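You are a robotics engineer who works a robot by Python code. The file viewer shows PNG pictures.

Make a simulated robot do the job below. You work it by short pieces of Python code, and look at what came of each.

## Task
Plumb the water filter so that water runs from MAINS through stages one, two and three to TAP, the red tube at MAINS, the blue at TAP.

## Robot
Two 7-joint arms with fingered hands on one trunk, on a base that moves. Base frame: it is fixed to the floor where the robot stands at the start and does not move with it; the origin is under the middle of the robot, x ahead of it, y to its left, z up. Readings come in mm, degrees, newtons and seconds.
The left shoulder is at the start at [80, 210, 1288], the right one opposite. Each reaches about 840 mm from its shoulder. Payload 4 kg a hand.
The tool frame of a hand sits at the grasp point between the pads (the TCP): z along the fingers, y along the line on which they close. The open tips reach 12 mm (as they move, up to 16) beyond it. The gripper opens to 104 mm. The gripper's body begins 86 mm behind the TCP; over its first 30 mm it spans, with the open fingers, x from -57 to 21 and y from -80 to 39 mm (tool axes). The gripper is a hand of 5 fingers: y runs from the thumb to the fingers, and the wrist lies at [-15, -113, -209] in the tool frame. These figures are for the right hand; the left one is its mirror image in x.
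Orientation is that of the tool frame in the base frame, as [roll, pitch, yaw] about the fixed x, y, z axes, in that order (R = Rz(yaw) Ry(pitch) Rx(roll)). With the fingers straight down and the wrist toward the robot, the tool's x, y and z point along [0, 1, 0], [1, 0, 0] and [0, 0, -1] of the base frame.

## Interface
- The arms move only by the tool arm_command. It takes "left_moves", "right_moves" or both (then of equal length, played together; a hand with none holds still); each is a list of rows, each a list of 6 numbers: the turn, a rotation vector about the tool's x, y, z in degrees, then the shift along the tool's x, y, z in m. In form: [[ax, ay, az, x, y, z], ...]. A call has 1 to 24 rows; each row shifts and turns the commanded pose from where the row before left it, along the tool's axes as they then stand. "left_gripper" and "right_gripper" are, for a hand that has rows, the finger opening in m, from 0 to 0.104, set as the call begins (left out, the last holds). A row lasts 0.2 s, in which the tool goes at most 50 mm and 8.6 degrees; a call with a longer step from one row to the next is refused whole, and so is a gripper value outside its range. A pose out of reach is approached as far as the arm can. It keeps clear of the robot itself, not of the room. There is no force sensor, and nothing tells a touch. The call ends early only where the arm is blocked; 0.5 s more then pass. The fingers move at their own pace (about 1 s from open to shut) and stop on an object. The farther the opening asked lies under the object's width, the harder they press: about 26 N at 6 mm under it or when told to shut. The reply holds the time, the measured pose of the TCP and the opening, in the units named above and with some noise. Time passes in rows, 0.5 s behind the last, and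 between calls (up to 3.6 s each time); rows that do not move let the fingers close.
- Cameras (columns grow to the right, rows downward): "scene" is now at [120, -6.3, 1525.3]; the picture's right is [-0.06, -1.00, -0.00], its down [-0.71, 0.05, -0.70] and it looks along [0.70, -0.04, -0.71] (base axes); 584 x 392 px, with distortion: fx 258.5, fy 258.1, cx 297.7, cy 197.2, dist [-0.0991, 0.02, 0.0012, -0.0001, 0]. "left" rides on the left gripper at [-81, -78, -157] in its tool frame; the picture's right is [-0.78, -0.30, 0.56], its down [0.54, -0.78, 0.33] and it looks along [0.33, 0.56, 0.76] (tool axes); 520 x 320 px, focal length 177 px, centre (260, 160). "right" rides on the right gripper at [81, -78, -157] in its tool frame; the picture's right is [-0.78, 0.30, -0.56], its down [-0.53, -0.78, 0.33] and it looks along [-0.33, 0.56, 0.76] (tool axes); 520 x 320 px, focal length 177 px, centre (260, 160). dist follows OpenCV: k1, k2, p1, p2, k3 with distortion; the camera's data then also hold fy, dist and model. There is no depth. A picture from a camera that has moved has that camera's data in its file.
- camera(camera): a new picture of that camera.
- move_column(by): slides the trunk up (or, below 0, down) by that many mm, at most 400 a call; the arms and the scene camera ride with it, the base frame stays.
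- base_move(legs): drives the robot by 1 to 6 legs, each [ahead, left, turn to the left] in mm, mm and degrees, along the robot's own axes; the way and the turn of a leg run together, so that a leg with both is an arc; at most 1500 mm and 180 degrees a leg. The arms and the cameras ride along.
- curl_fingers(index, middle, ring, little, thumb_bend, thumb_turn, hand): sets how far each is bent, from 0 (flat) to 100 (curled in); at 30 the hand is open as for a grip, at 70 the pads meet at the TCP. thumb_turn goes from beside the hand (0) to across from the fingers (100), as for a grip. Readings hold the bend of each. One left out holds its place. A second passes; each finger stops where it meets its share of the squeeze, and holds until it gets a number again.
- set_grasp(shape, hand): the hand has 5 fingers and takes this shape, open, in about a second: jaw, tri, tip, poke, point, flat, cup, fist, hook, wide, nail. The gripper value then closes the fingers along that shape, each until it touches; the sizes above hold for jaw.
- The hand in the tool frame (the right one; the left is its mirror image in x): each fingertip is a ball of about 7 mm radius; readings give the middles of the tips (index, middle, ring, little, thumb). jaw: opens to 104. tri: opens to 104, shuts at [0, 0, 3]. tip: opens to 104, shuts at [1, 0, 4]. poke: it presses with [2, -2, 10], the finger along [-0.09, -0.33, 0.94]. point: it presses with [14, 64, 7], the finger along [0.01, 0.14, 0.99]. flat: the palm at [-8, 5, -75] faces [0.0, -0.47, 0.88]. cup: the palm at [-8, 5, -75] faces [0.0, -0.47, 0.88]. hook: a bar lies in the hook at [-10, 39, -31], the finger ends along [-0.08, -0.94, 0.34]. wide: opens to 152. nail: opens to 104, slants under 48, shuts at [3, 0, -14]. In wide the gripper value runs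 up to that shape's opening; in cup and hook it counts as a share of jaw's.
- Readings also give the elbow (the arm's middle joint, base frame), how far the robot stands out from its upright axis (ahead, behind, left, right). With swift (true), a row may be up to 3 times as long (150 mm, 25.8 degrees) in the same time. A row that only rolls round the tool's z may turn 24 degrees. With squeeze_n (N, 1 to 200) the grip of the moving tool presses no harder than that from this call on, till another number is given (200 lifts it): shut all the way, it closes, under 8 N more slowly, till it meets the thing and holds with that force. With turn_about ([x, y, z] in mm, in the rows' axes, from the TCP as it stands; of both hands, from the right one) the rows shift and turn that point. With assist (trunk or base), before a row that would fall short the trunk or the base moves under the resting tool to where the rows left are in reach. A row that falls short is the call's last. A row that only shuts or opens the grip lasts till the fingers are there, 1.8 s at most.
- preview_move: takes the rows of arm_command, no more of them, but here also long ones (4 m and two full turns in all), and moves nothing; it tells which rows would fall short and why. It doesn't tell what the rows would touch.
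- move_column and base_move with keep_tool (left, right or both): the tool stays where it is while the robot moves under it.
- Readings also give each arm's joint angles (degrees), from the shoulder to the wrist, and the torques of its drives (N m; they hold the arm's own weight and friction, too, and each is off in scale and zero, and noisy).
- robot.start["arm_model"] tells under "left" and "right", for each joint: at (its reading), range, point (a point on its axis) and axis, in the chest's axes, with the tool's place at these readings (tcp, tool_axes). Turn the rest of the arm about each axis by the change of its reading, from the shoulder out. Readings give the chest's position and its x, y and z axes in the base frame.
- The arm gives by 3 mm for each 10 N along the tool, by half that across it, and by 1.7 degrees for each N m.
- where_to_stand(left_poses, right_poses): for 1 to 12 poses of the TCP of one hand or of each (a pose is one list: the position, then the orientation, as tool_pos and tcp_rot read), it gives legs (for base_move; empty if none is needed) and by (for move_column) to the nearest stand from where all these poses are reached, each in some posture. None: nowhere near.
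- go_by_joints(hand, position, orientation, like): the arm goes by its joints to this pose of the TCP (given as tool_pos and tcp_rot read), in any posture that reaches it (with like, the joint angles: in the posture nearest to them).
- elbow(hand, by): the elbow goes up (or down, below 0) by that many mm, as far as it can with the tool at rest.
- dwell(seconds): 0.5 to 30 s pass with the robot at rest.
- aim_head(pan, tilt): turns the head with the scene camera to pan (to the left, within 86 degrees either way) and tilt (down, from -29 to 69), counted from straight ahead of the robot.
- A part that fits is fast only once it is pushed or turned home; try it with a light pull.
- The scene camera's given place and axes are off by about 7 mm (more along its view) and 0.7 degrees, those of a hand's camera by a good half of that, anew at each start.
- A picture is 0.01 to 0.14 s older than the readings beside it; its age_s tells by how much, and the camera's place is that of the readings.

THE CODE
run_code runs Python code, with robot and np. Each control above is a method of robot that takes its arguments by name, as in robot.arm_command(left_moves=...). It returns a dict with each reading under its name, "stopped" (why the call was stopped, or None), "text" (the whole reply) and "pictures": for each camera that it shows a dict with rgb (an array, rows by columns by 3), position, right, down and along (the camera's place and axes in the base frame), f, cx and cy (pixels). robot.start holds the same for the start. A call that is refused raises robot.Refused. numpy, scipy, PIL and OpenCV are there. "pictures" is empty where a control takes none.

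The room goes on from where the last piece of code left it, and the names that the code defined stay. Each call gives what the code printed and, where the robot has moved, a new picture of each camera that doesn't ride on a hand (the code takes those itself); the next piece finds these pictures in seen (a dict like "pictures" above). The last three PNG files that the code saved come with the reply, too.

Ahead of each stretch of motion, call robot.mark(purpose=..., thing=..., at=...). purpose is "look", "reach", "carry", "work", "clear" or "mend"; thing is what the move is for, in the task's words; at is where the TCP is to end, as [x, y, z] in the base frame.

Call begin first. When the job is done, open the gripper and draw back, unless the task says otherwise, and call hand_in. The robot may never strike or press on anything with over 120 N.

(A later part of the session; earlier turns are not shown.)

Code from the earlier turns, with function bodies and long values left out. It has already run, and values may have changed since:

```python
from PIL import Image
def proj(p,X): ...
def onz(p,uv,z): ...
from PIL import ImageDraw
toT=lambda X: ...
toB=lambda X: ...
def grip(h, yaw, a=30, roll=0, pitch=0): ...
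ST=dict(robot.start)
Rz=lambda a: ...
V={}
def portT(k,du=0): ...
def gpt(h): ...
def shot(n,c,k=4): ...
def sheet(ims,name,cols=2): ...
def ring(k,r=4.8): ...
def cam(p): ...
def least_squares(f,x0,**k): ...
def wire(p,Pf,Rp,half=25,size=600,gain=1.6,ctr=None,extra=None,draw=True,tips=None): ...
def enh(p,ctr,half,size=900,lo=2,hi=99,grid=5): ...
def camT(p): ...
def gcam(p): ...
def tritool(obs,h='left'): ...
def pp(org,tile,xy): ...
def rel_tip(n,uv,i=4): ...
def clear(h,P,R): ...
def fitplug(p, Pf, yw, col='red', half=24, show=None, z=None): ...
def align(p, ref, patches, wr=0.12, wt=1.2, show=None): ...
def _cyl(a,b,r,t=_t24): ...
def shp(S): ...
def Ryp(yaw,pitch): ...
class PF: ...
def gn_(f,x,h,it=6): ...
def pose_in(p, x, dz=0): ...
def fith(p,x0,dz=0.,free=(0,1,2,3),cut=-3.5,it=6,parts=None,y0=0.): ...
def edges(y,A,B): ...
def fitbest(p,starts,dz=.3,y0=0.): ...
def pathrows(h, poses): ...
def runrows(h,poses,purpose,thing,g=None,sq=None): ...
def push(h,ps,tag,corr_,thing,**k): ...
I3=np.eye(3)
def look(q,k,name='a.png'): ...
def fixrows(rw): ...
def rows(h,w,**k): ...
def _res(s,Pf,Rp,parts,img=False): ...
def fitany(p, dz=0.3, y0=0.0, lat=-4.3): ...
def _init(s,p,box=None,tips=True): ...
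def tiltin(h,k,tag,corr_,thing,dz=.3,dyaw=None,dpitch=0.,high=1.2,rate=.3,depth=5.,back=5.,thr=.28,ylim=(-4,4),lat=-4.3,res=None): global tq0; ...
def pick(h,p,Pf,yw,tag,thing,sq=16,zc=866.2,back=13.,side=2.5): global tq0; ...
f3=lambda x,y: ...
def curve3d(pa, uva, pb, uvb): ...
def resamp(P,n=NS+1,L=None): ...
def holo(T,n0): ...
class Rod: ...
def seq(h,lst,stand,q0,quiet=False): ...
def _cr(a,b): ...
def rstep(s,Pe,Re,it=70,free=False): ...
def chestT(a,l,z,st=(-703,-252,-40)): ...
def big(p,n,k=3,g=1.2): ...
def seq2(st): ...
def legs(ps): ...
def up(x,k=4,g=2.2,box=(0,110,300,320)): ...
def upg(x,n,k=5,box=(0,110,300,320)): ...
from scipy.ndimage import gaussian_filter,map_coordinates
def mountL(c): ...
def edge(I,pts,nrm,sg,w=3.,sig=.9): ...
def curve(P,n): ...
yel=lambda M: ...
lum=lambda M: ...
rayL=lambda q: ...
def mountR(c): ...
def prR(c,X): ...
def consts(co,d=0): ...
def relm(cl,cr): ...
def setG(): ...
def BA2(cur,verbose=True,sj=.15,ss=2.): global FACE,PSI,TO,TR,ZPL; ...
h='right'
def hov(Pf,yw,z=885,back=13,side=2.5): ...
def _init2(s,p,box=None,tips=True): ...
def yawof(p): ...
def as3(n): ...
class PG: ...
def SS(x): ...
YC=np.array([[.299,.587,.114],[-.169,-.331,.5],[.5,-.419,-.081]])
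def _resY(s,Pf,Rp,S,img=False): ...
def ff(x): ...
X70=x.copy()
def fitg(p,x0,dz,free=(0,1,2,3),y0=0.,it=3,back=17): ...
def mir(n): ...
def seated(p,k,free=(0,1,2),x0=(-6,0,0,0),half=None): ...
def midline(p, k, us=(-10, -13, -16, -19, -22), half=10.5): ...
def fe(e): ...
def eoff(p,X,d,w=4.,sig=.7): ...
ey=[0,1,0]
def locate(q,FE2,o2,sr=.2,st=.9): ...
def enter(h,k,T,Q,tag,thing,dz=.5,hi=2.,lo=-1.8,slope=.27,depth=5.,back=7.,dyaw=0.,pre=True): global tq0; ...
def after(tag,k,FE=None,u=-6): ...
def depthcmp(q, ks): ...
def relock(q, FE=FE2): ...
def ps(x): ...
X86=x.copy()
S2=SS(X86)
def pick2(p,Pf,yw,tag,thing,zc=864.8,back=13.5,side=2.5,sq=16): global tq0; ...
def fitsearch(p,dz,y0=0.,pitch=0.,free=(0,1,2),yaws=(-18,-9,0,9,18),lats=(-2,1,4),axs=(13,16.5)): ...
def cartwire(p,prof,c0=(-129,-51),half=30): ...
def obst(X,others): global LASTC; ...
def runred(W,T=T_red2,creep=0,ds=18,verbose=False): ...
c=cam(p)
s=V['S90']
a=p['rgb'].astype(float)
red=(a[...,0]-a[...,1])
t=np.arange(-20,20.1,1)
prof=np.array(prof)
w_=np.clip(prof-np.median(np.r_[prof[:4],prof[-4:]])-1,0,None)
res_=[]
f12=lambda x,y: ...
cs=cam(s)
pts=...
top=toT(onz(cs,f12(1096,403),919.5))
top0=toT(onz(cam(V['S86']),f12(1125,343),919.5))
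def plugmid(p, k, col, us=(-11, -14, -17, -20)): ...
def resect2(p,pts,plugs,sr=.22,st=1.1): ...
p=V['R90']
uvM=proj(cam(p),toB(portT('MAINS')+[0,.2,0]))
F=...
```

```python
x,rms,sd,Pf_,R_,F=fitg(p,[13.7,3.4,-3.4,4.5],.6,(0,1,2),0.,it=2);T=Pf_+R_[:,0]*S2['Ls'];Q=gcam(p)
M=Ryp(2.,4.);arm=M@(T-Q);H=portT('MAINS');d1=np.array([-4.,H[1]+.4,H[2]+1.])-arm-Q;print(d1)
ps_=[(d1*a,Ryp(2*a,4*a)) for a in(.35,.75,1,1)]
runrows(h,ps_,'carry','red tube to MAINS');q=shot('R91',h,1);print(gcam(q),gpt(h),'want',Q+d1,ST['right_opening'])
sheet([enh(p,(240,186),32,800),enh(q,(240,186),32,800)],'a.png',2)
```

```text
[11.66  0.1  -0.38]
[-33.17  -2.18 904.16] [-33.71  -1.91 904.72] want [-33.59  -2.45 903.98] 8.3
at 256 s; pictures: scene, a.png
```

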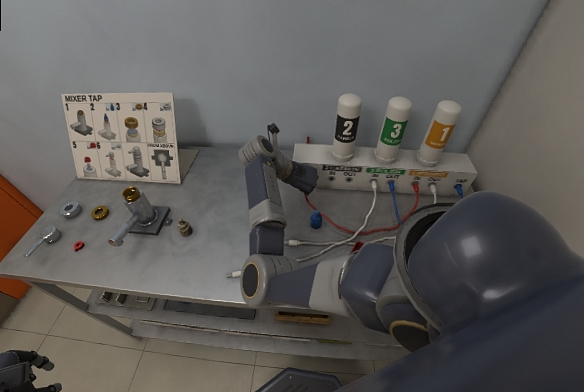

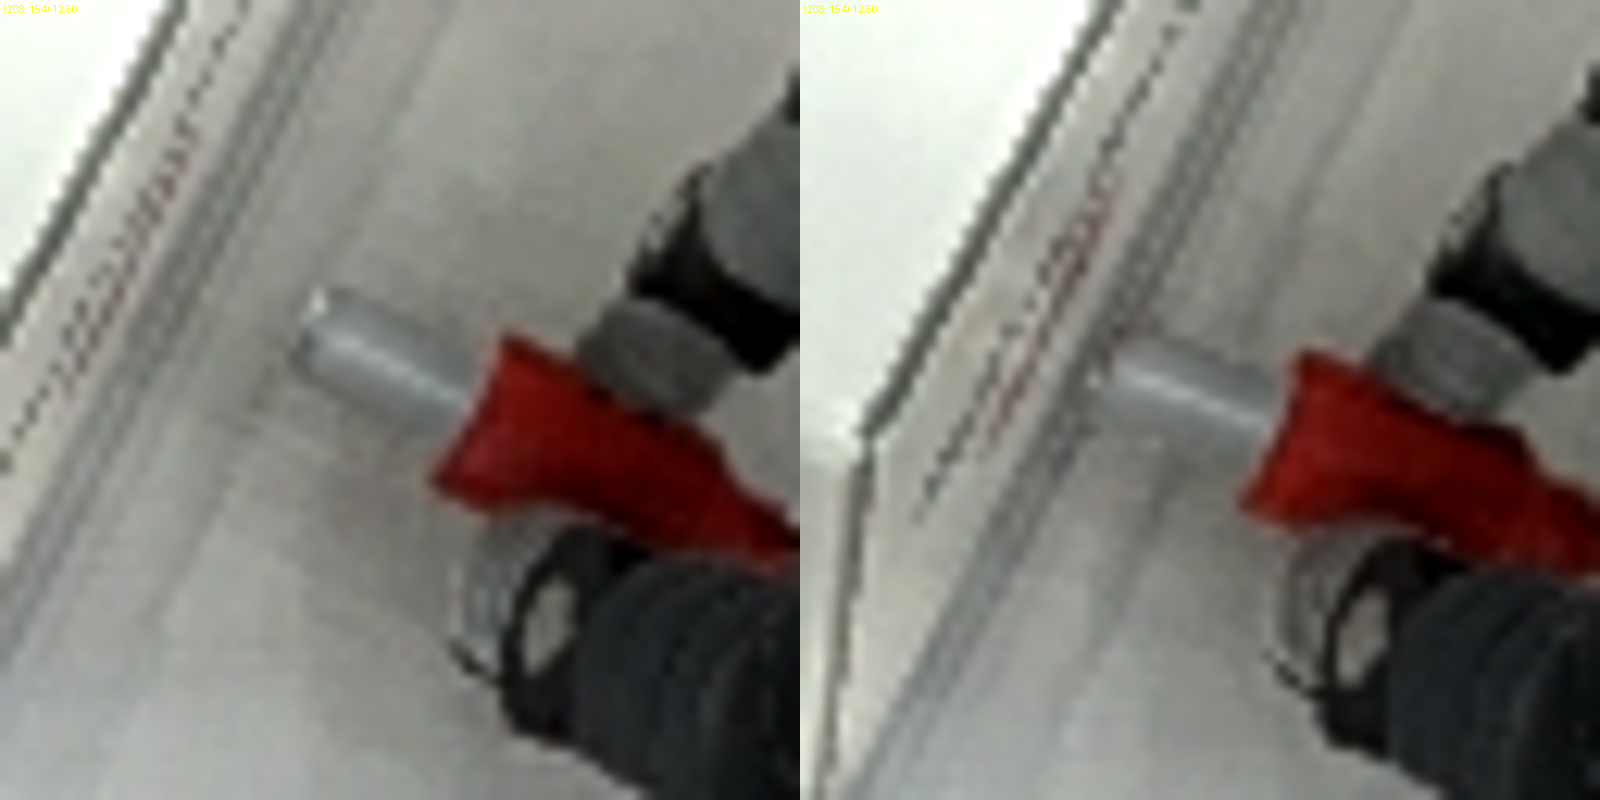

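```python
s2=dict(seen['scene']);s2['cam']='scene';s2['st']=dict(ST);s2['obs']={};s2['stand']=3;V['S91']=s2
q=V['R91'];c=cam(q);a=q['rgb'].astype(float);red=(a[...,0]-a[...,1])
def collar(p,k,I,rng=20):
    c=cam(p);t=np.arange(-rng,rng+.1,1);us=np.arange(-5,5.1,.5);M_=np.array([map_coordinates(I,proj(c,toB(portT(k)+np.c_[us,np.full(len(us),v),0*us]))[:,::-1].T,order=1) for v in t]);return t,us,M_
t,us,M_=collar(q,'MAINS',red);print(np.round(M_[:,4:-4].mean(1),1));print(np.round(M_[8:-8].mean(0),1))
ims=[enh(s,(322,212),22,600,lo=5,hi=95),enh(s2,(322,212),22,600,lo=5,hi=95),wire(q,portT('MAINS',-6),Rz(0),half=26,size=600,gain=1.5,ctr=(234,182),extra=[ring('MAINS'),ring('MAINS',12)])]
res_=[]
for pt in(0,4,8,12,16):
    x,rms,sd,Pf_,R_,F=fitg(q,[12.6+pt*.12,3.6,4+pt*.4,pt],.6,(0,1,2),0.,it=2);res_.append((x,rms,Pf_,R_,F));print(x,round(rms,4),Pf_+R_[:,0]*S2['Ls']-portT('MAINS'))
x,rms,Pf_,R_,F=res_[2]
sheet(ims+F.ims+[wire(q,Pf_,R_,half=26,size=600,gain=1.5,ctr=(244,186))],'a.png',3)
```

```text
[-1.3 -1.5 -1.5 -1.1 -0.6 -0.2  0.6  1.3  2.   2.5  2.6  2.7  2.3  1.9  2.   2.4  2.5  1.7  1.   0.7  0.5  0.6  0.7  1.   1.2  1.1  1.3  1.8  2.1  2.   1.6
  0.8  0.3 -0.1 -0.6 -0.6 -1.  -1.6 -1.4 -1.4 -1.3]
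[-0.2 -0.4 -0.5 -0.4 -0.2  0.1  0.6  1.4  2.2  3.   3.6  3.5  3.   2.1  1.1  0.2 -0.3 -0.3 -0.2 -0.2 -0.1]
[11.58  2.05  6.24  0.  ] 0.1302 [-5.51  2.9  -3.27]
[12.53  1.83  8.61  4.  ] 0.1518 [-4.78  3.95 -1.26]
[13.11  2.01  9.68  8.  ] 0.1551 [-4.51  4.72  0.81]
[13.6   2.33 10.47 12.  ] 0.1534 [-4.46  5.46  2.93]
[14.25  2.47 12.06 16.  ] 0.1564 [-4.5   6.42  5.13]
at 256 s; pictures: a.png
```

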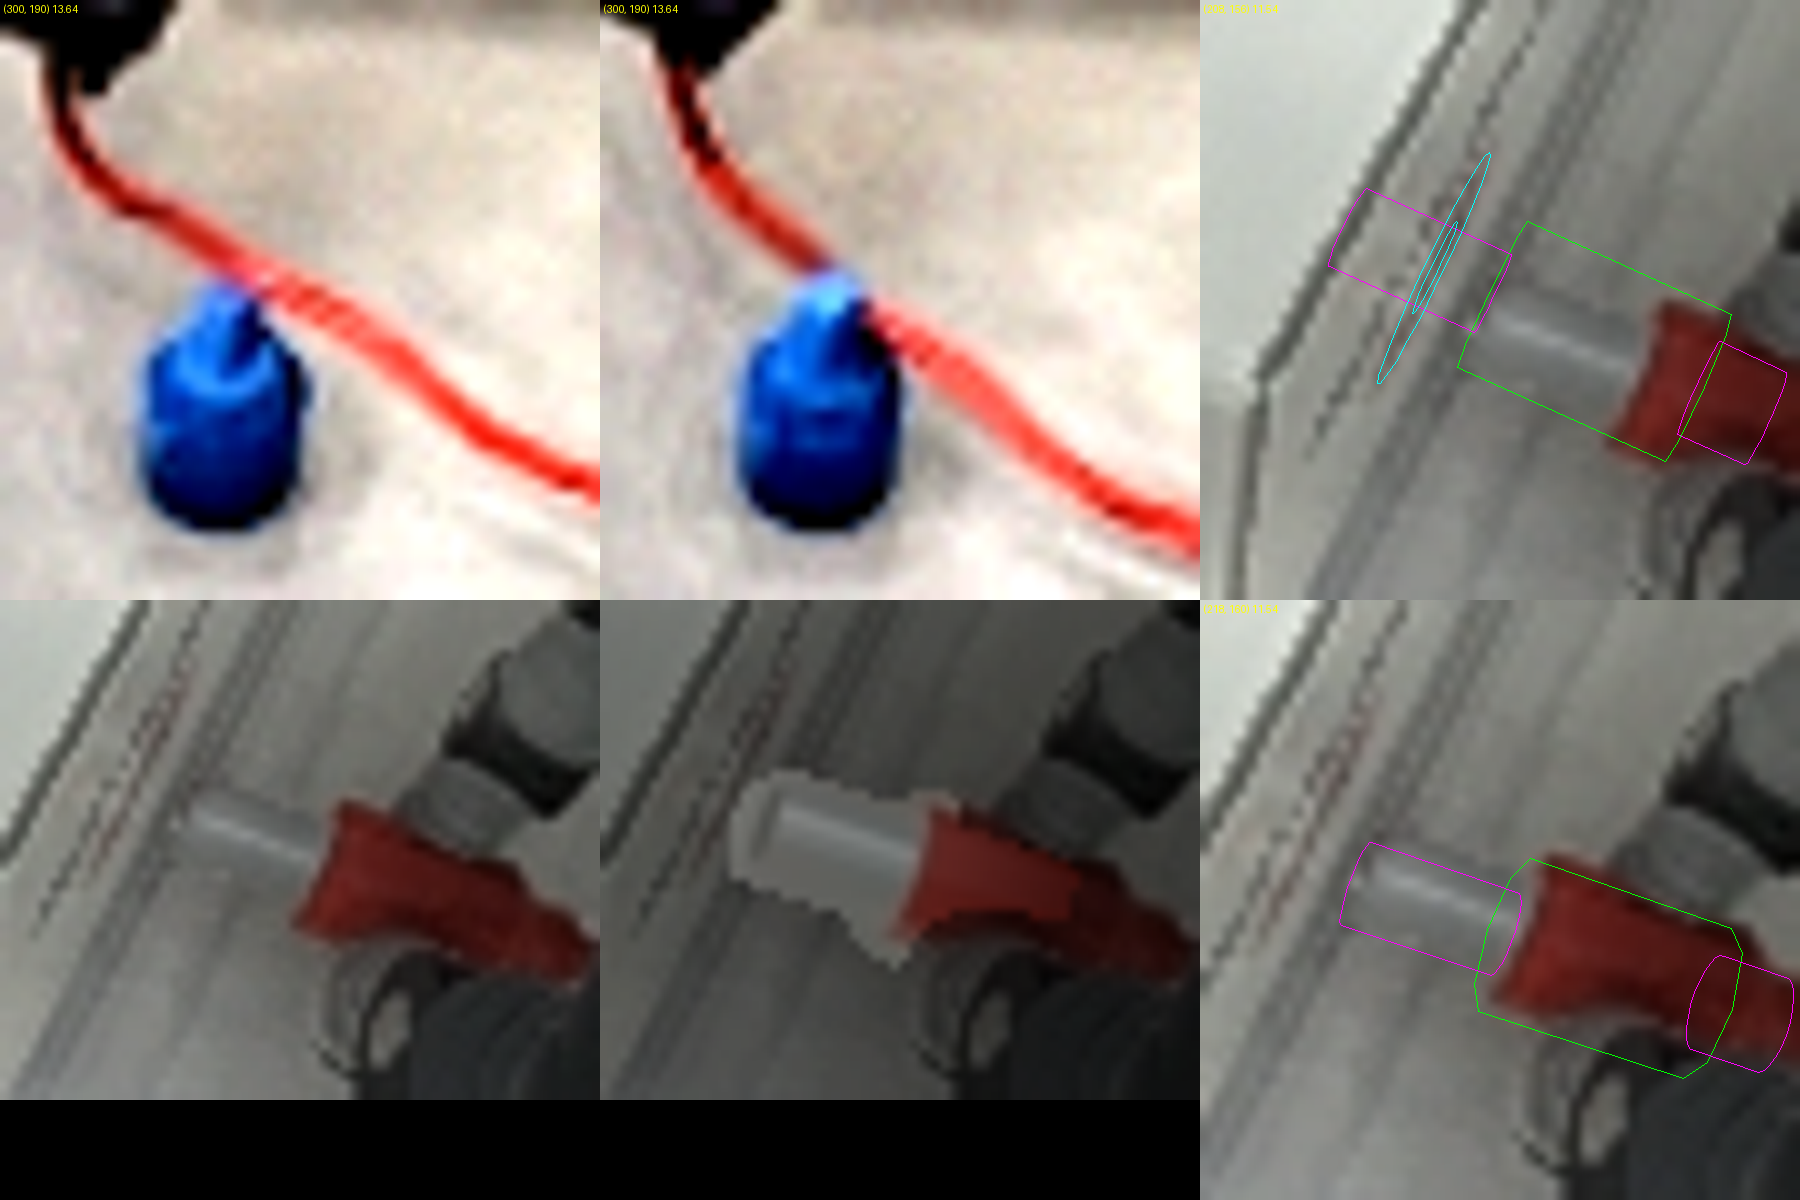

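```python
def horn(p,Pf,Rp,col):
    c=cam(p);o=camT(p)[0];a=p['rgb'].astype(float);Y=a@YC.T;I=Y[...,2] if col=='red' else Y[...,1];ax=Rp[:,0];vw=(o-Pf)/np.linalg.norm(o-Pf);th=np.degrees(np.arcsin(ax@vw))
    d=np.cross(ax,vw);d/=np.linalg.norm(d);e=np.cross(vw,d);t=np.arange(-6,6.01,.1);ys=np.arange(-6,6.1,1.);out=[];outY=[]
    for y in ys:
        uv=proj(c,toB(Pf+y*d+np.outer(t,e)));pr=map_coordinates(I,uv[:,::-1].T,order=3);lo,hi=pr[-12:].mean(),pr[:20].mean();out.append(t[0]+.1*np.sum(np.clip((pr-lo)/(hi-lo),0,1)))
        pr=map_coordinates(Y[...,0],uv[:,::-1].T,order=3);g=np.gradient(gaussian_filter(pr,3));outY.append(t[20:-20][g[20:-20].argmax()])
    out,outY=np.array(out),np.array(outY);f=lambda z:(z[[0,1,-2,-1]].mean()-z[4:9].mean())
    return round(th,1),round(f(out),2),round(f(outY),2),np.round(outY,1)
L_=[('R86',np.r_[X86[:2],ZPL],Rz(X86[2]),'red'),('R70',np.r_[X70[:2],ZPL],Rz(X70[2]),'blue')]
for n,x0,y0,col in(('R89',[16.5,1.7,-3.7,0],None,'red'),('R74',[12,2.5,0,0],None,'blue'),('R79',[15.3,1.3,-2,2.5],0,'blue'),('R80',[15.3,1.3,-2,10.5],0,'blue'),('R81',[14,2,0,0],0,'blue'),('R90',[13.7,3.4,-3.4,4],0,'red'),('R91',[12.3,2,7.5,3],0,'red')):
    p_=V[n];x,rms,sd,Pf_,R_,F=fitg(p_,x0,.6,(0,1,2),yawof(p_) if y0 is None else y0,it=1);L_.append((n,Pf_,R_,col))
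for n,u in(('R82',-5.9),('R84',-5.3),('R85',-5.4)): L_.append((n,portT('TAP',u)+[0,.3,0],Rz(0),'blue'))
for n,Pf_,R_,col in L_: print(n,col,*horn(V[n],Pf_,R_,col))
```

```text
R86 red 13.8 1.08 1.79 [ 1.4  0.2 -0.4 -0.7 -0.9 -0.9 -0.8 -0.9 -0.7 -0.4 -0.2  1.3  0.9]
R70 blue 13.1 0.9 1.27 [ 0.9 -0.2 -0.5 -0.7 -0.6 -0.7 -0.8 -0.5 -0.5 -0.5 -0.1  1.   0.9]
R89 red 12.0 1.46 1.82 [ 1.4  1.5 -0.2 -0.5 -0.7 -0.8 -0.9 -0.8 -0.8 -0.5 -0.2 -0.1  1.3]
R74 blue 14.5 1.36 1.68 [ 0.8  1.1 -0.4 -0.6 -0.8 -0.9 -0.9 -0.8 -0.9 -0.6 -0.2  0.3  1.1]
R79 blue 15.9 1.09 2.05 [ 1.3  1.8 -0.6 -0.8 -1.1 -1.  -1.1 -1.1 -1.2 -1.1 -0.8 -0.6  1.3]
R80 blue 15.8 1.25 1.44 [ 1.3  1.7 -0.7 -0.8 -1.  -1.  -1.2 -1.2 -1.3 -1.2 -1.  -1.  -0.8]
R81 blue 6.6 0.71 0.22 [ 0.7  0.6  0.4  0.3 -0.   0.2  0.2 -0.  -0.  -0.2 -0.2 -0.1 -0. ]
R90 red 8.0 0.66 0.12 [-1.6 -0.6 -0.9 -1.1 -1.  -1.1 -1.1 -1.2 -1.2 -1.1 -1.1 -0.9 -0.9]
R91 red 7.6 0.68 0.36 [ 0.5  0.1 -0.3 -0.5 -0.4 -0.5 -0.7 -0.7 -1.  -0.9 -0.8 -0.9 -0.9]
R82 blue 2.8 0.1 0.11 [-0.1 -0.3 -0.2 -0.4 -0.4 -0.1 -0.  -0.2 -0.  -0.2 -0.3  0.1  0.2]
R84 blue 3.3 0.2 -0.33 [-0.1 -0.3 -0.2 -0.2 -0.4 -0.4 -0.7  2.9  3.   2.8  2.9  3.1 -0.5]
R85 blue 1.9 0.25 0.05 [-0.   0.1 -0.1 -0.1 -0.  -0.2 -0.1 -0.2 -0.4 -0.3 -0.6 -0.4 -0.2]
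at 256 s; pictures: none, as the robot has not moved
```

```python
q=V['R91'];q.pop('fit',None);q['e']=np.zeros(6)
# left top edge and seated plugs, against the located picture before
p=V['R90'];FL=[((u,37.5,968.8),ey,3) for u in(15,30,45,60,75)]
o1=[eoff(p,*f,sig=1.) for f in FL];o2=[eoff(q,*f,sig=1.) for f in FL];print(np.round([o[0] for o in o1],1),np.round([o[0] for o in o2],1))
FB=[((u,37.5,860.3),ey,4) for u in(8,16,24,70,85)];print(np.round([eoff(p,*f)[0] for f in FB],1),np.round([eoff(q,*f)[0] for f in FB],1))
for pp in(p,q):
    t,us,M_=collar(pp,'MAINS',pp['rgb'][...,0].astype(float)-pp['rgb'][...,1]);pr=M_[:,6:-6].mean(1);lo=np.median(np.r_[pr[:4],pr[-4:]]);hi=np.percentile(pr[8:-8],60);k=np.clip((pr-lo)/(hi-lo),0,1);print('collar ends',-k[:10].sum()-10.5,k[-10:].sum()+10.5)
sheet([enh(p,(212,176),22,800),enh(q,(216,176),22,800)],'a.png',2)
```

```text
[3. 3. 3. 3. 3.] [3. 3. 3. 3. 3.]
[4.  1.9 2.3 2.4 2.3] [1.6 1.3 1.3 1.9 1.8]
collar ends -14.269660638536493 13.454663195968015
collar ends -14.890343376410577 12.878819090099915
at 256 s; pictures: a.png
```

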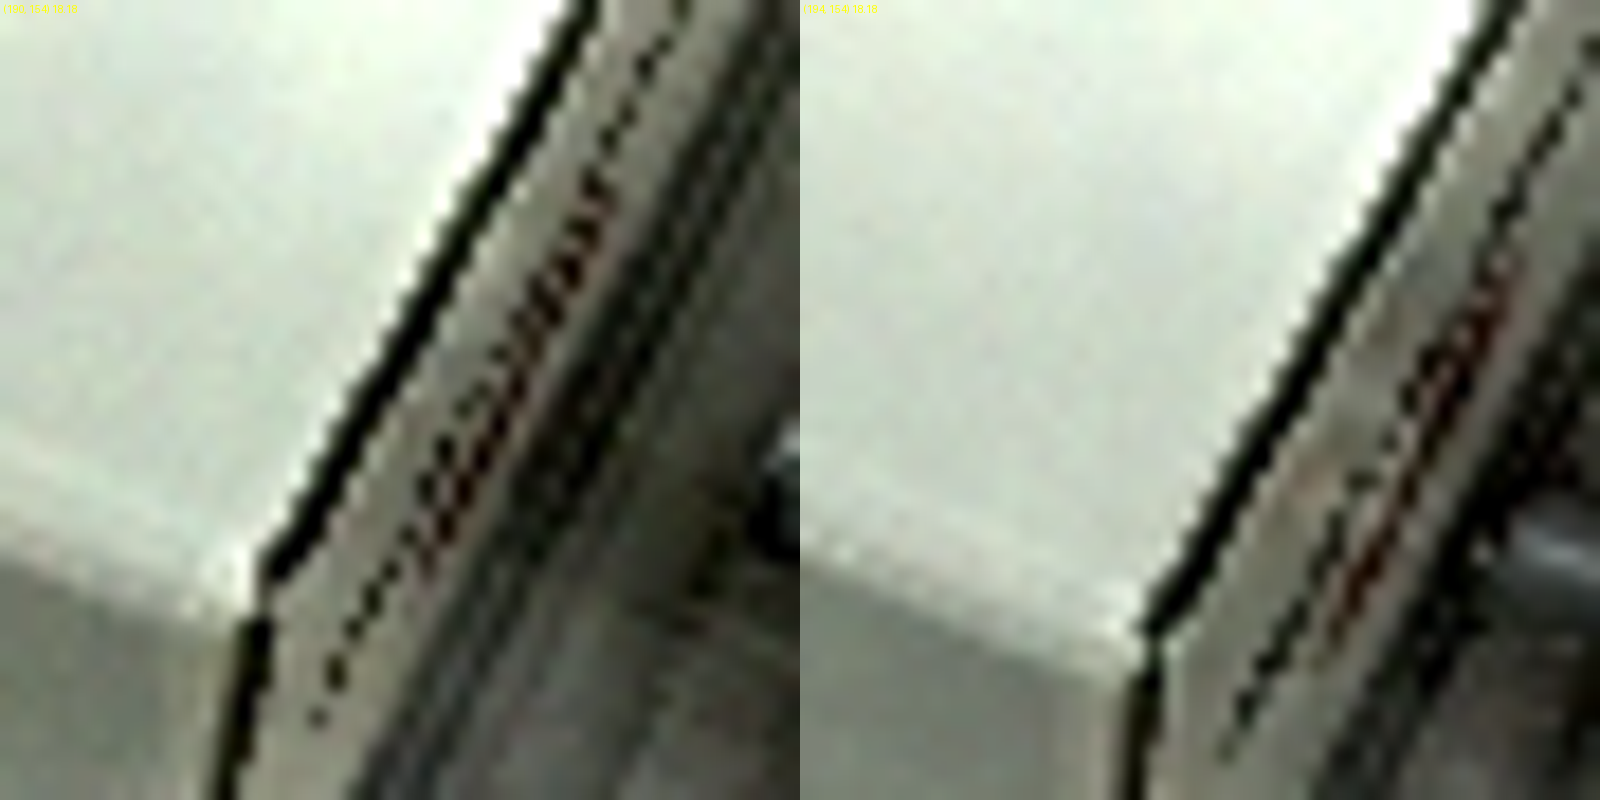

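```python
q=V['R91'];q.pop('fit',None);q['e']=np.zeros(6)
uvM=proj(cam(q),toB(portT('MAINS')+[.2,-.9,0]))
resect2(q,[(portT('MAINS'),uvM,.2)],[('3out','blue'),('1in','red'),('1out','white'),('TAP','blue')])
x91=fitg(q,[12.3,2,7.5,2.5],.6,(0,1,2),0.,it=2);print(x91[0],x91[3]+x91[4][:,0]*S2['Ls']-portT('MAINS'))
def fresh(tag,old):
    # a new picture from the same pose keeps the located pose
    n=shot(tag,h,1);r=dict(old);r['rgb']=n['rgb'];r['obs']={};V[tag]=r;return r
def entry(k,T,Q,dyaw=0.,dpitch=0.,dz=.6,hi=2.,lo=-2.,slope=.46,depth=5.,sq_yaw=0.):
    H=portT(k);M=Ryp(dyaw,dpitch);arm=M@(T-Q);at=lambda u,z:np.array([u,H[1]+slope*z,H[2]+z])-arm-Q
    d1=at(-3,hi);n=max(1,int(np.ceil(max(abs(dyaw),abs(dpitch))/4)),int(np.ceil(np.linalg.norm(d1)/9)));ps=[(d1*i/n,Ryp(dyaw*i/n,dpitch*i/n)) for i in range(1,n+1)]
    ps+=[(at(-.3,hi),M),(at(1.2,hi-.4),M),(at(2,(hi+lo)/2),M),(at(2.5,lo),M)]
    e=at(2.5,0);lev=arm[2]-dz;Lh=np.linalg.norm(arm[[0,2]])-arm[0]
    for s in(.3,.7,1.): ps.append((e+[(depth-2.5-Lh)*s,np.radians(sq_yaw)*28*s,lev*s],M))
    return ps
q2=fresh('R92',q)
x,rms,sd,Pf_,R_,F=fitg(q2,x91[0],.6,(0,1,2),0.,it=2);hn=horn(q2,Pf_,R_,'red');pt=float(np.clip(2.5+.6*(hn[1]/.09-hn[0]),0,9));print(x,rms,hn[:2],pt)
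if abs(pt-2.5)>1: x,rms,sd,Pf_,R_,F=fitg(q2,[x[0],x[1],x[2],pt],.6,(0,1,2),0.,it=1)
T=Pf_+R_[:,0]*S2['Ls'];print(x,rms,T-portT('MAINS'))
if rms<.2 and abs(x[2]-x91[0][2])<4:
    th_='red tube into MAINS';dy=-float(np.clip(x[2]-3,0,4));ps_=entry('MAINS',T,gcam(q2),dyaw=dy,sq_yaw=(x[2]+dy)*.6);g80=gpt(h)
    tq0=np.array(ST['right_joint torques']);runrows(h,ps_,'work',th_);print('asked',ps_[-1][0]);q=after('R93','MAINS',u=-11);print('got',gpt(h)-g80)
else: sheet(F.ims,'a.png',2)
```

```text
[('3out', np.float64(0.4), np.float64(14.4)), ('1in', np.float64(0.52), np.float64(13.5)), ('1out', np.float64(-0.45), np.float64(13.7)), ('TAP', np.float64(0.5), np.float64(13.8))]
e [ 0.03  0.03 -0.02 -0.13  0.75 -0.93] res [-0.1  0.3 -0.6 -0.6  1.3 -0.2] g [-33.39  -1.17 904.59] [-0.23  1.01  0.43]
[11.64  2.04  6.79  2.5 ] [-5.73  4.17 -1.63]
[11.64  1.86  7.58  2.5 ] 0.11829868245279758 (np.float64(7.3), np.float64(0.6)) 2.12
[11.64  1.86  7.58  2.5 ] 0.11829868245279758 [-5.77  4.37 -1.63]
asked [10.4  -1.38  2.84]
R93 g [-23.97  -2.05 905.53] [-23.65  -3.52 906.29] F [-0.02 -0.1   1.41] [1.1, 9.6, 4.1] [0.2, -11.4, 2.9] 8.3
got [ 9.74 -0.13  0.81]
at 258 s; pictures: scene, a.png
```

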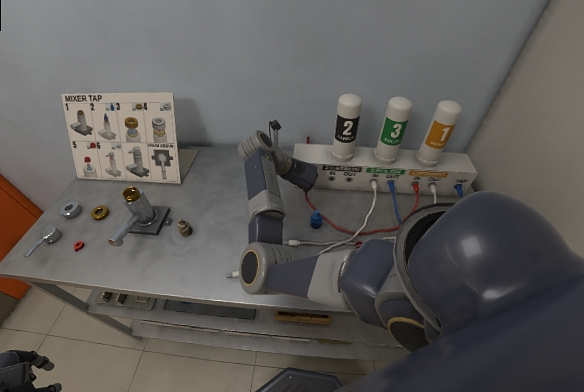

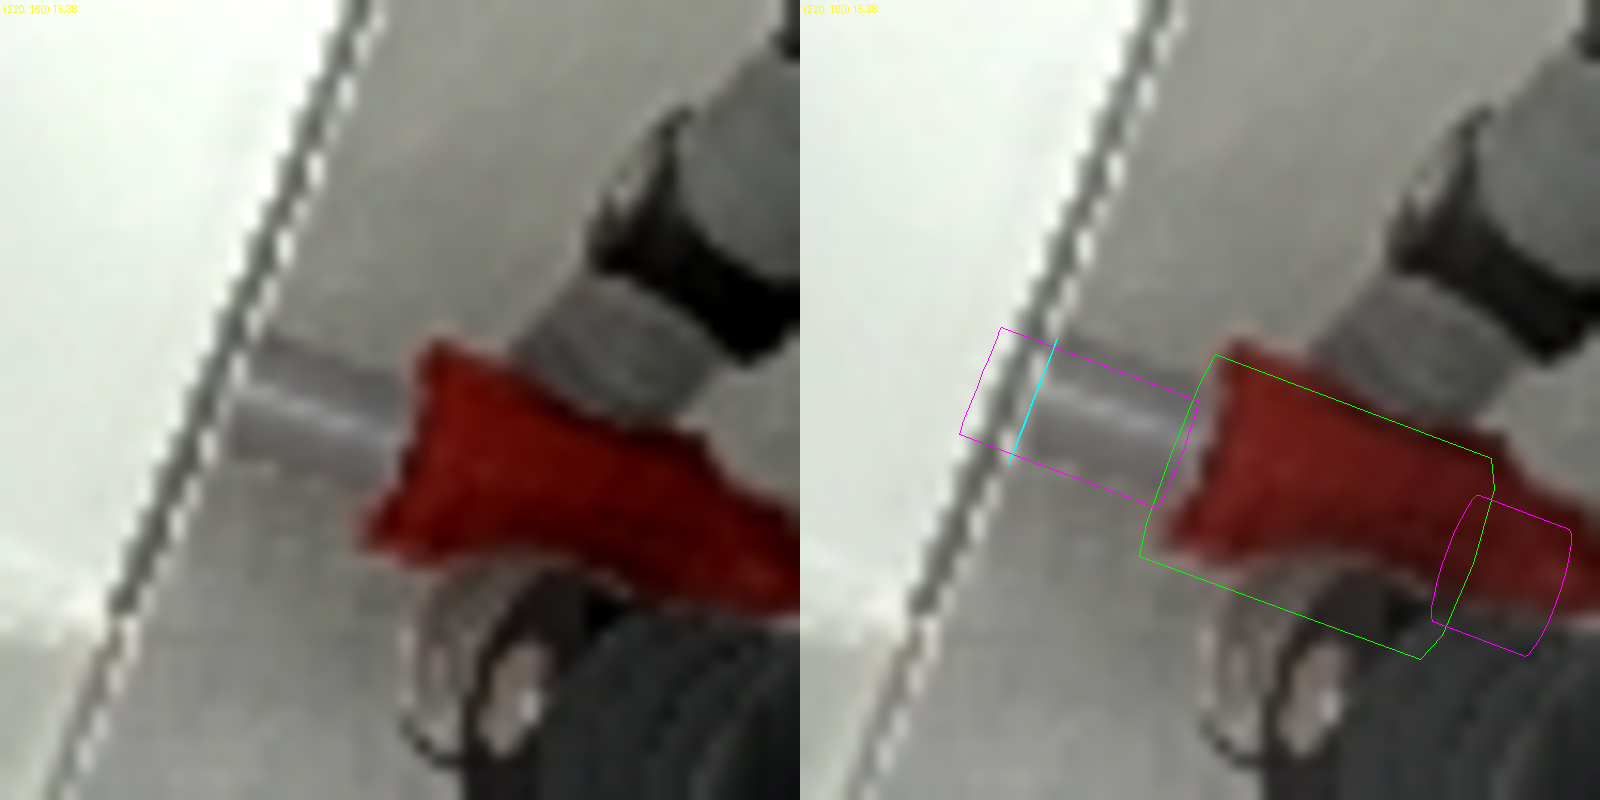

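```python
runrows(h,[((3,.3,0),I3),((6.5,.6,0),I3),((10,.7,-.2),I3),((12.5,.7,-.3),I3),((14,.7,-.3),I3)],'work',th_)
q=after('R94','MAINS',u=-5.3)
def gapimg(q,k):
    c=cam(q);o=camT(q)[0];ax=np.array([1.,0,0]);X0=portT(k);vw=(o-X0)/np.linalg.norm(o-X0);d=np.cross(vw,ax);d/=np.linalg.norm(d);d*=np.sign(d[1])
    uu,vv=np.meshgrid(np.linspace(8,-32,600),np.linspace(20,-20,600),indexing='ij');X=X0+uu.reshape(-1,1)*ax+vv.reshape(-1,1)*d;uv=proj(c,toB(X))
    I=np.stack([map_coordinates(q['rgb'][...,i].astype(float),[uv[:,1],uv[:,0]],order=3,mode='nearest') for i in range(3)],-1).reshape(600,600,3)
    im=Image.fromarray(np.clip(I*1.5,0,255).astype(np.uint8));dr=ImageDraw.Draw(im)
    for u in range(0,-16,-2): y=(8-u)*15;dr.line([0,y,25,y],fill=(255,0,0));dr.text((28,y-5),str(u),fill=(255,0,0));dr.line([575,y,600,y],fill=(255,0,0))
    dr.text((300,3),k+' cam u %.0f'%o[0],fill=(255,0,0));return im
sheet([gapimg(q,k) for k in('MAINS','3in','3out','1in','1out','TAP')],'b.png',3)
```

```text
R94 g [-16.97  -1.94 905.13] [-16.1   -2.29 905.52] F [11.82 -0.24 -0.27] [1.1, 9.6, 4.1] [-1.7, -12.0, 1.5] 8.8
at 259 s; pictures: scene, a.png, b.png
```

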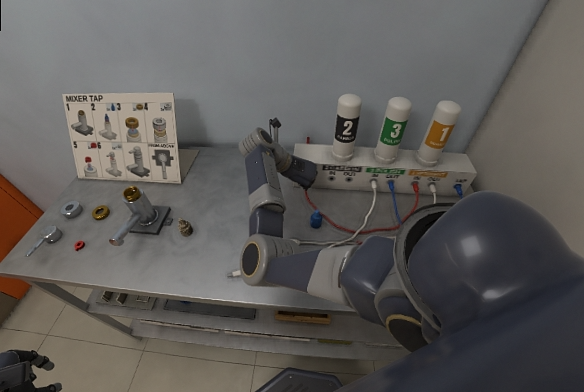

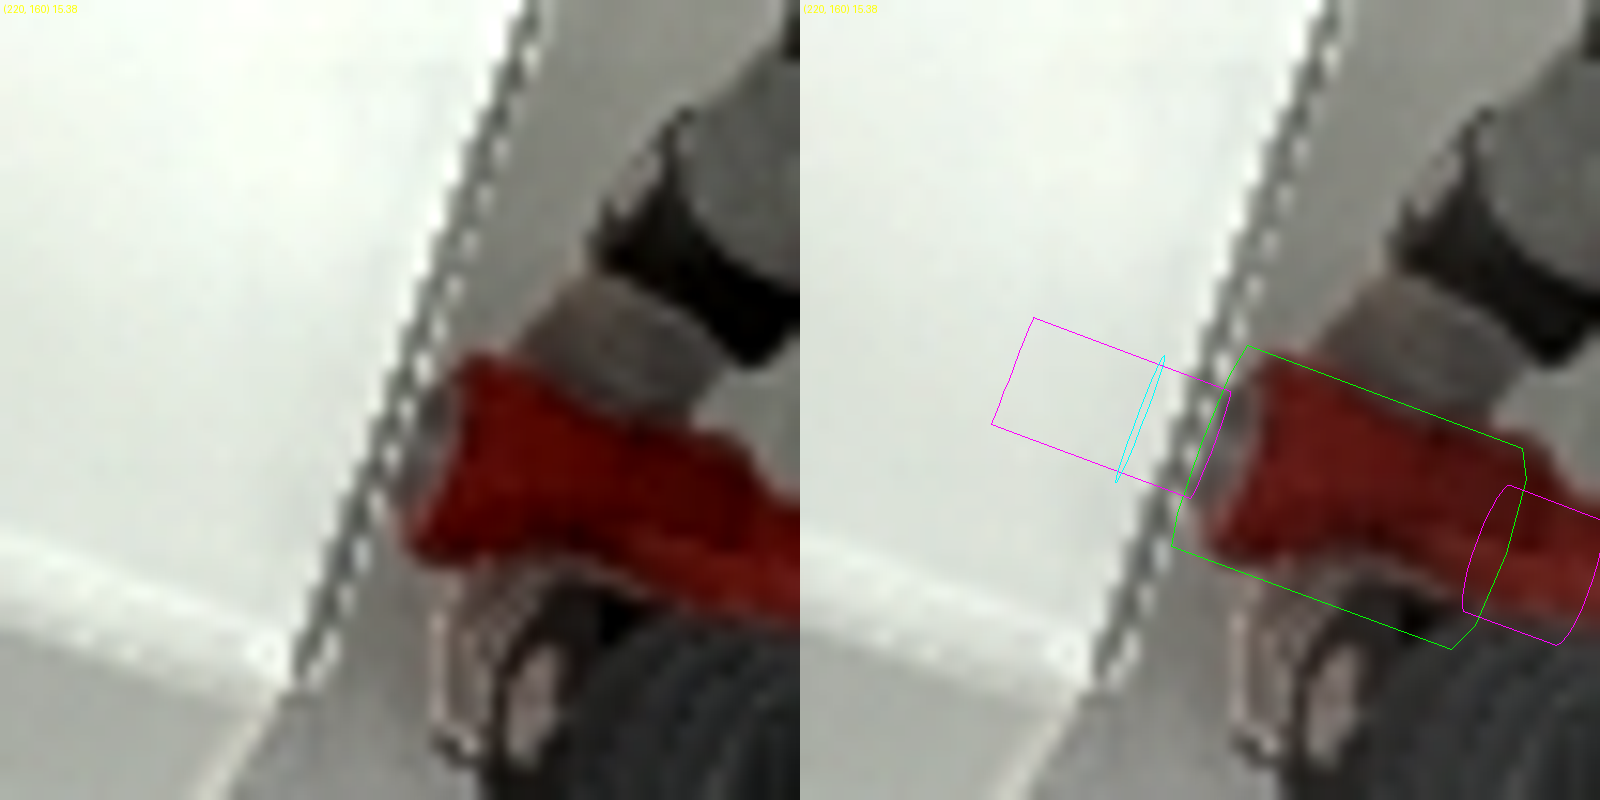

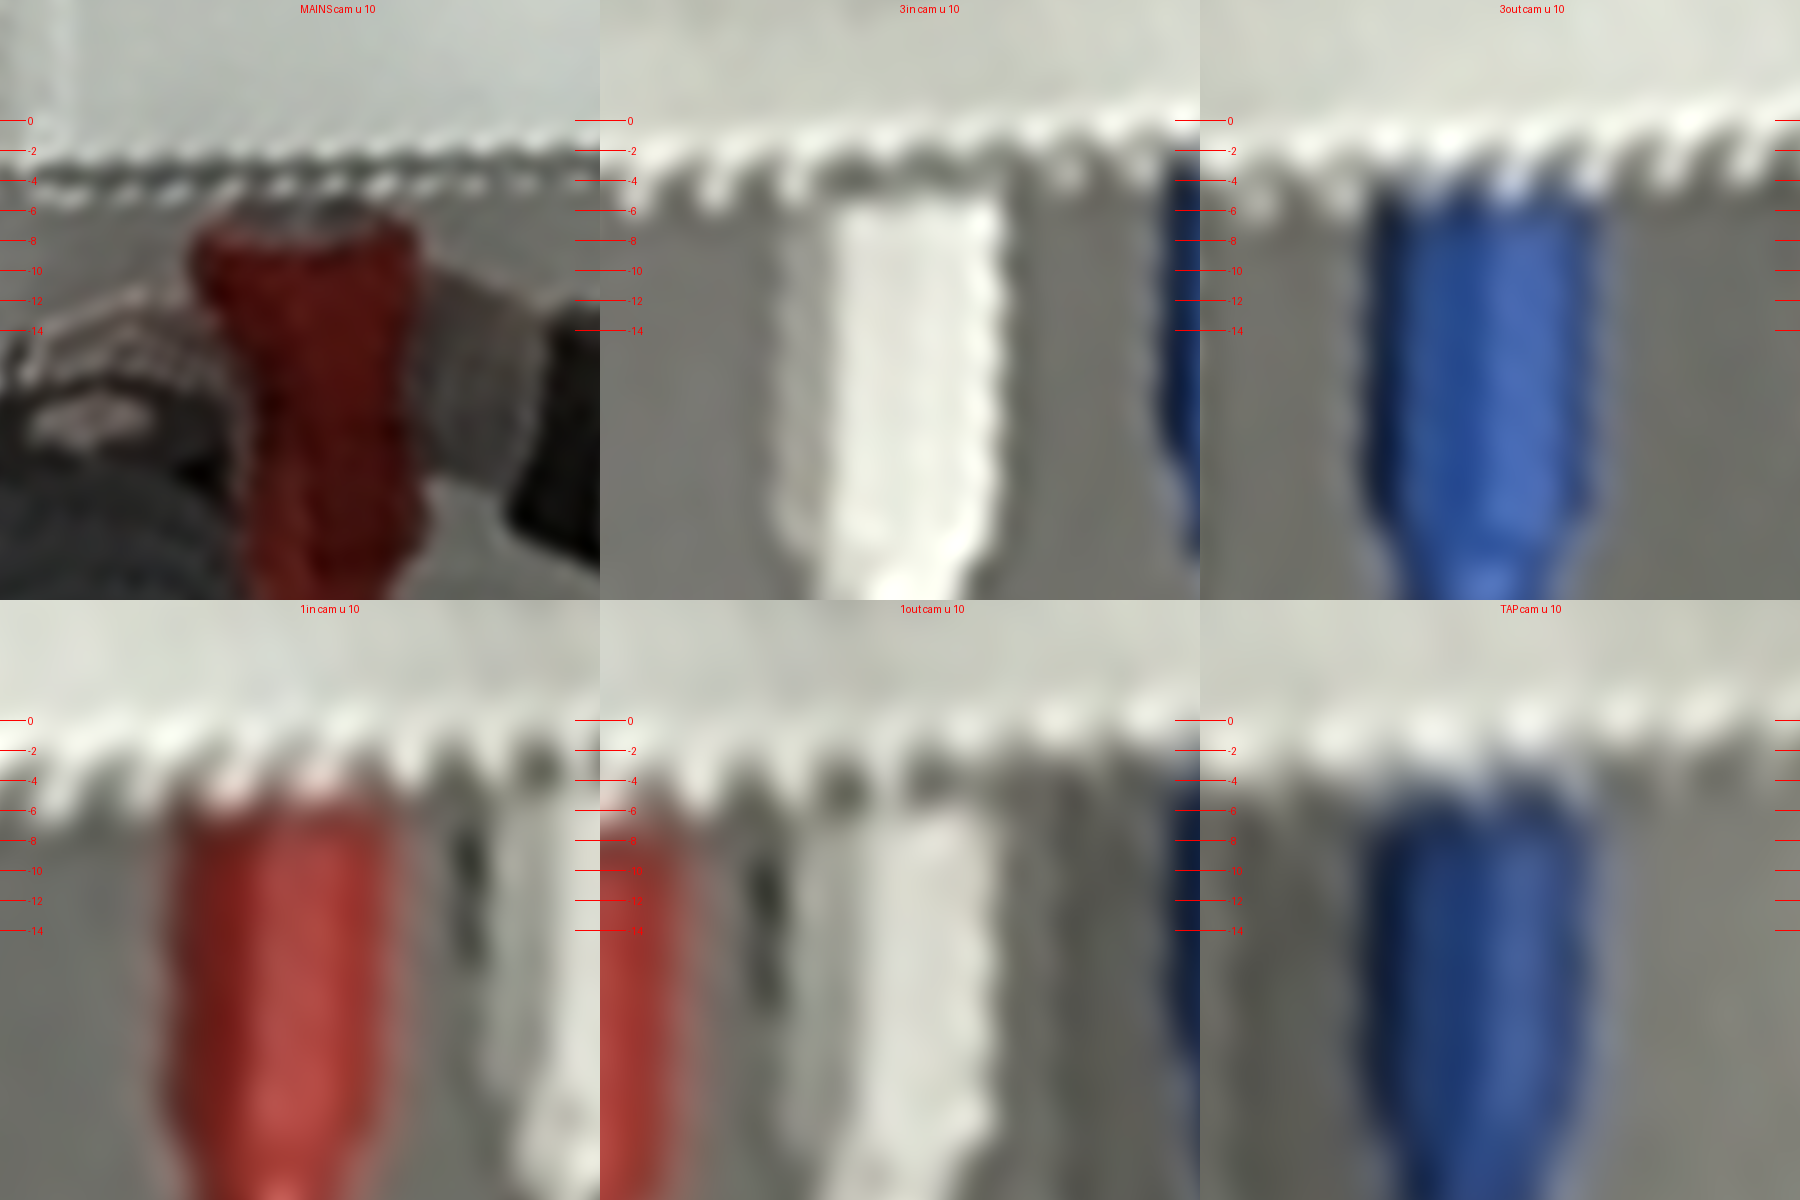

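```python
runrows(h,[((0,.2,1.2),I3),((1.2,.3,2.),I3),((2.4,.3,2.),I3)],'work',th_)
q=after('R95','MAINS',u=-5.3)
sheet([gapimg(V['R94'],'MAINS')]+[gapimg(q,k) for k in('MAINS','3in','3out','1in','TAP')],'a.png',3)
```

```text
R95 g [-12.67  -0.7  906.02] [-12.78  -2.53 907.11] F [10.28 -0.9   1.54] [0.7, 8.7, 2.9] [0.2, -11.1, 3.0] 8.4
at 260 s; pictures: scene, a.png
```

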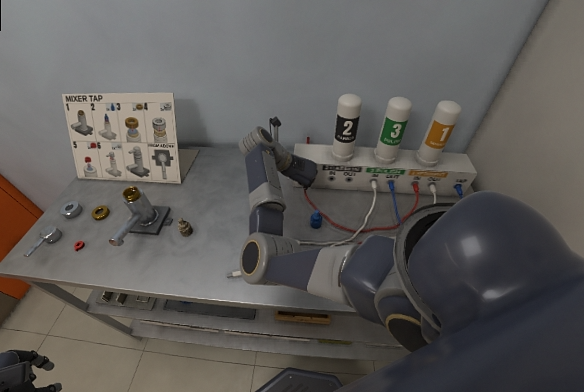

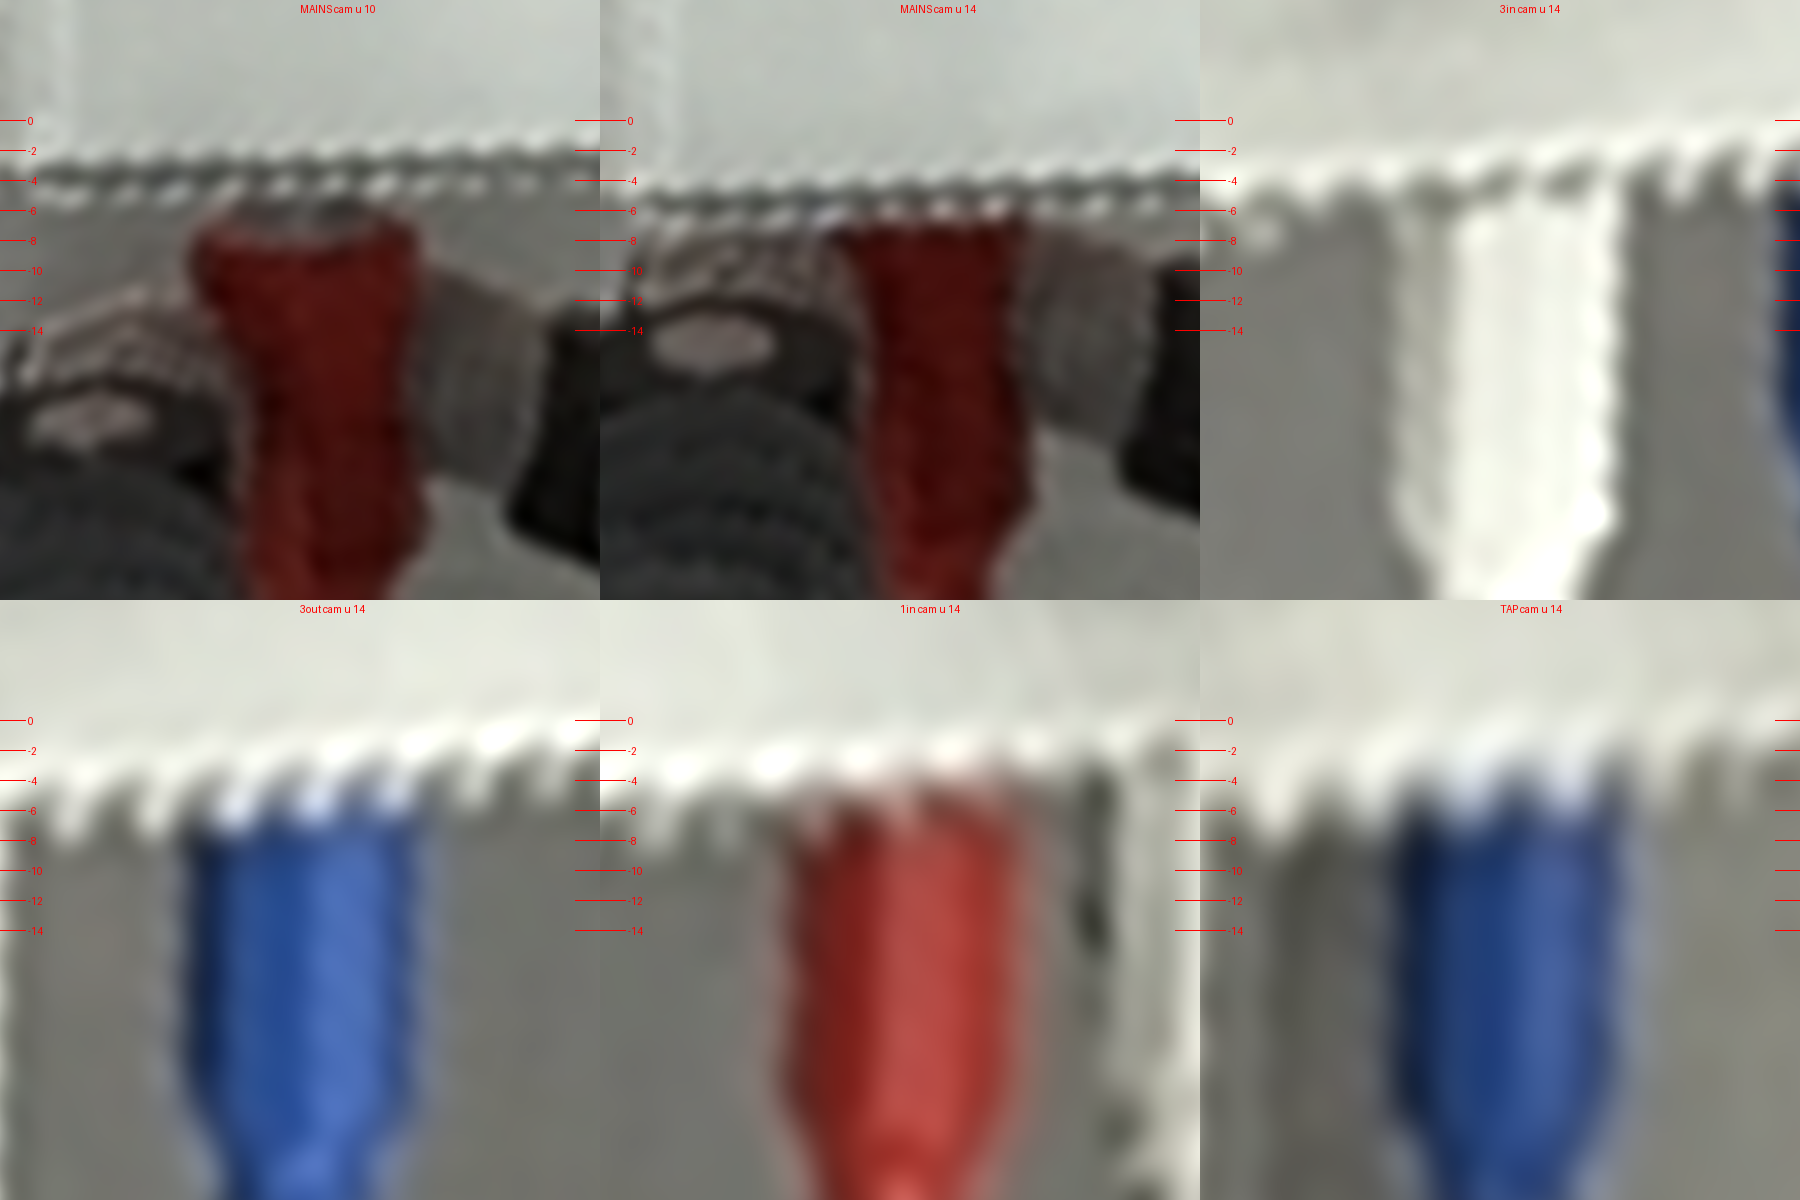

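```python
runrows(h,[((-4,0,-.3),I3),((-8,0,-.6),I3),((-10.5,0,-.6),I3)],'work','pull check of the red tube at MAINS')
q=after('R96','MAINS',u=-5.3)
sheet([gapimg(V['R95'],'MAINS')]+[gapimg(q,k) for k in('MAINS','3in','3out','1in','TAP')],'a.png',3)
```

```text
R96 g [-16.51  -0.89 906.95] [-14.38  -1.48 906.92] F [-4.29 -1.17  1.27] [2.3, 7.9, 4.1] [3.0, -11.8, 3.0] 8.3
at 261 s; pictures: scene, a.png
```

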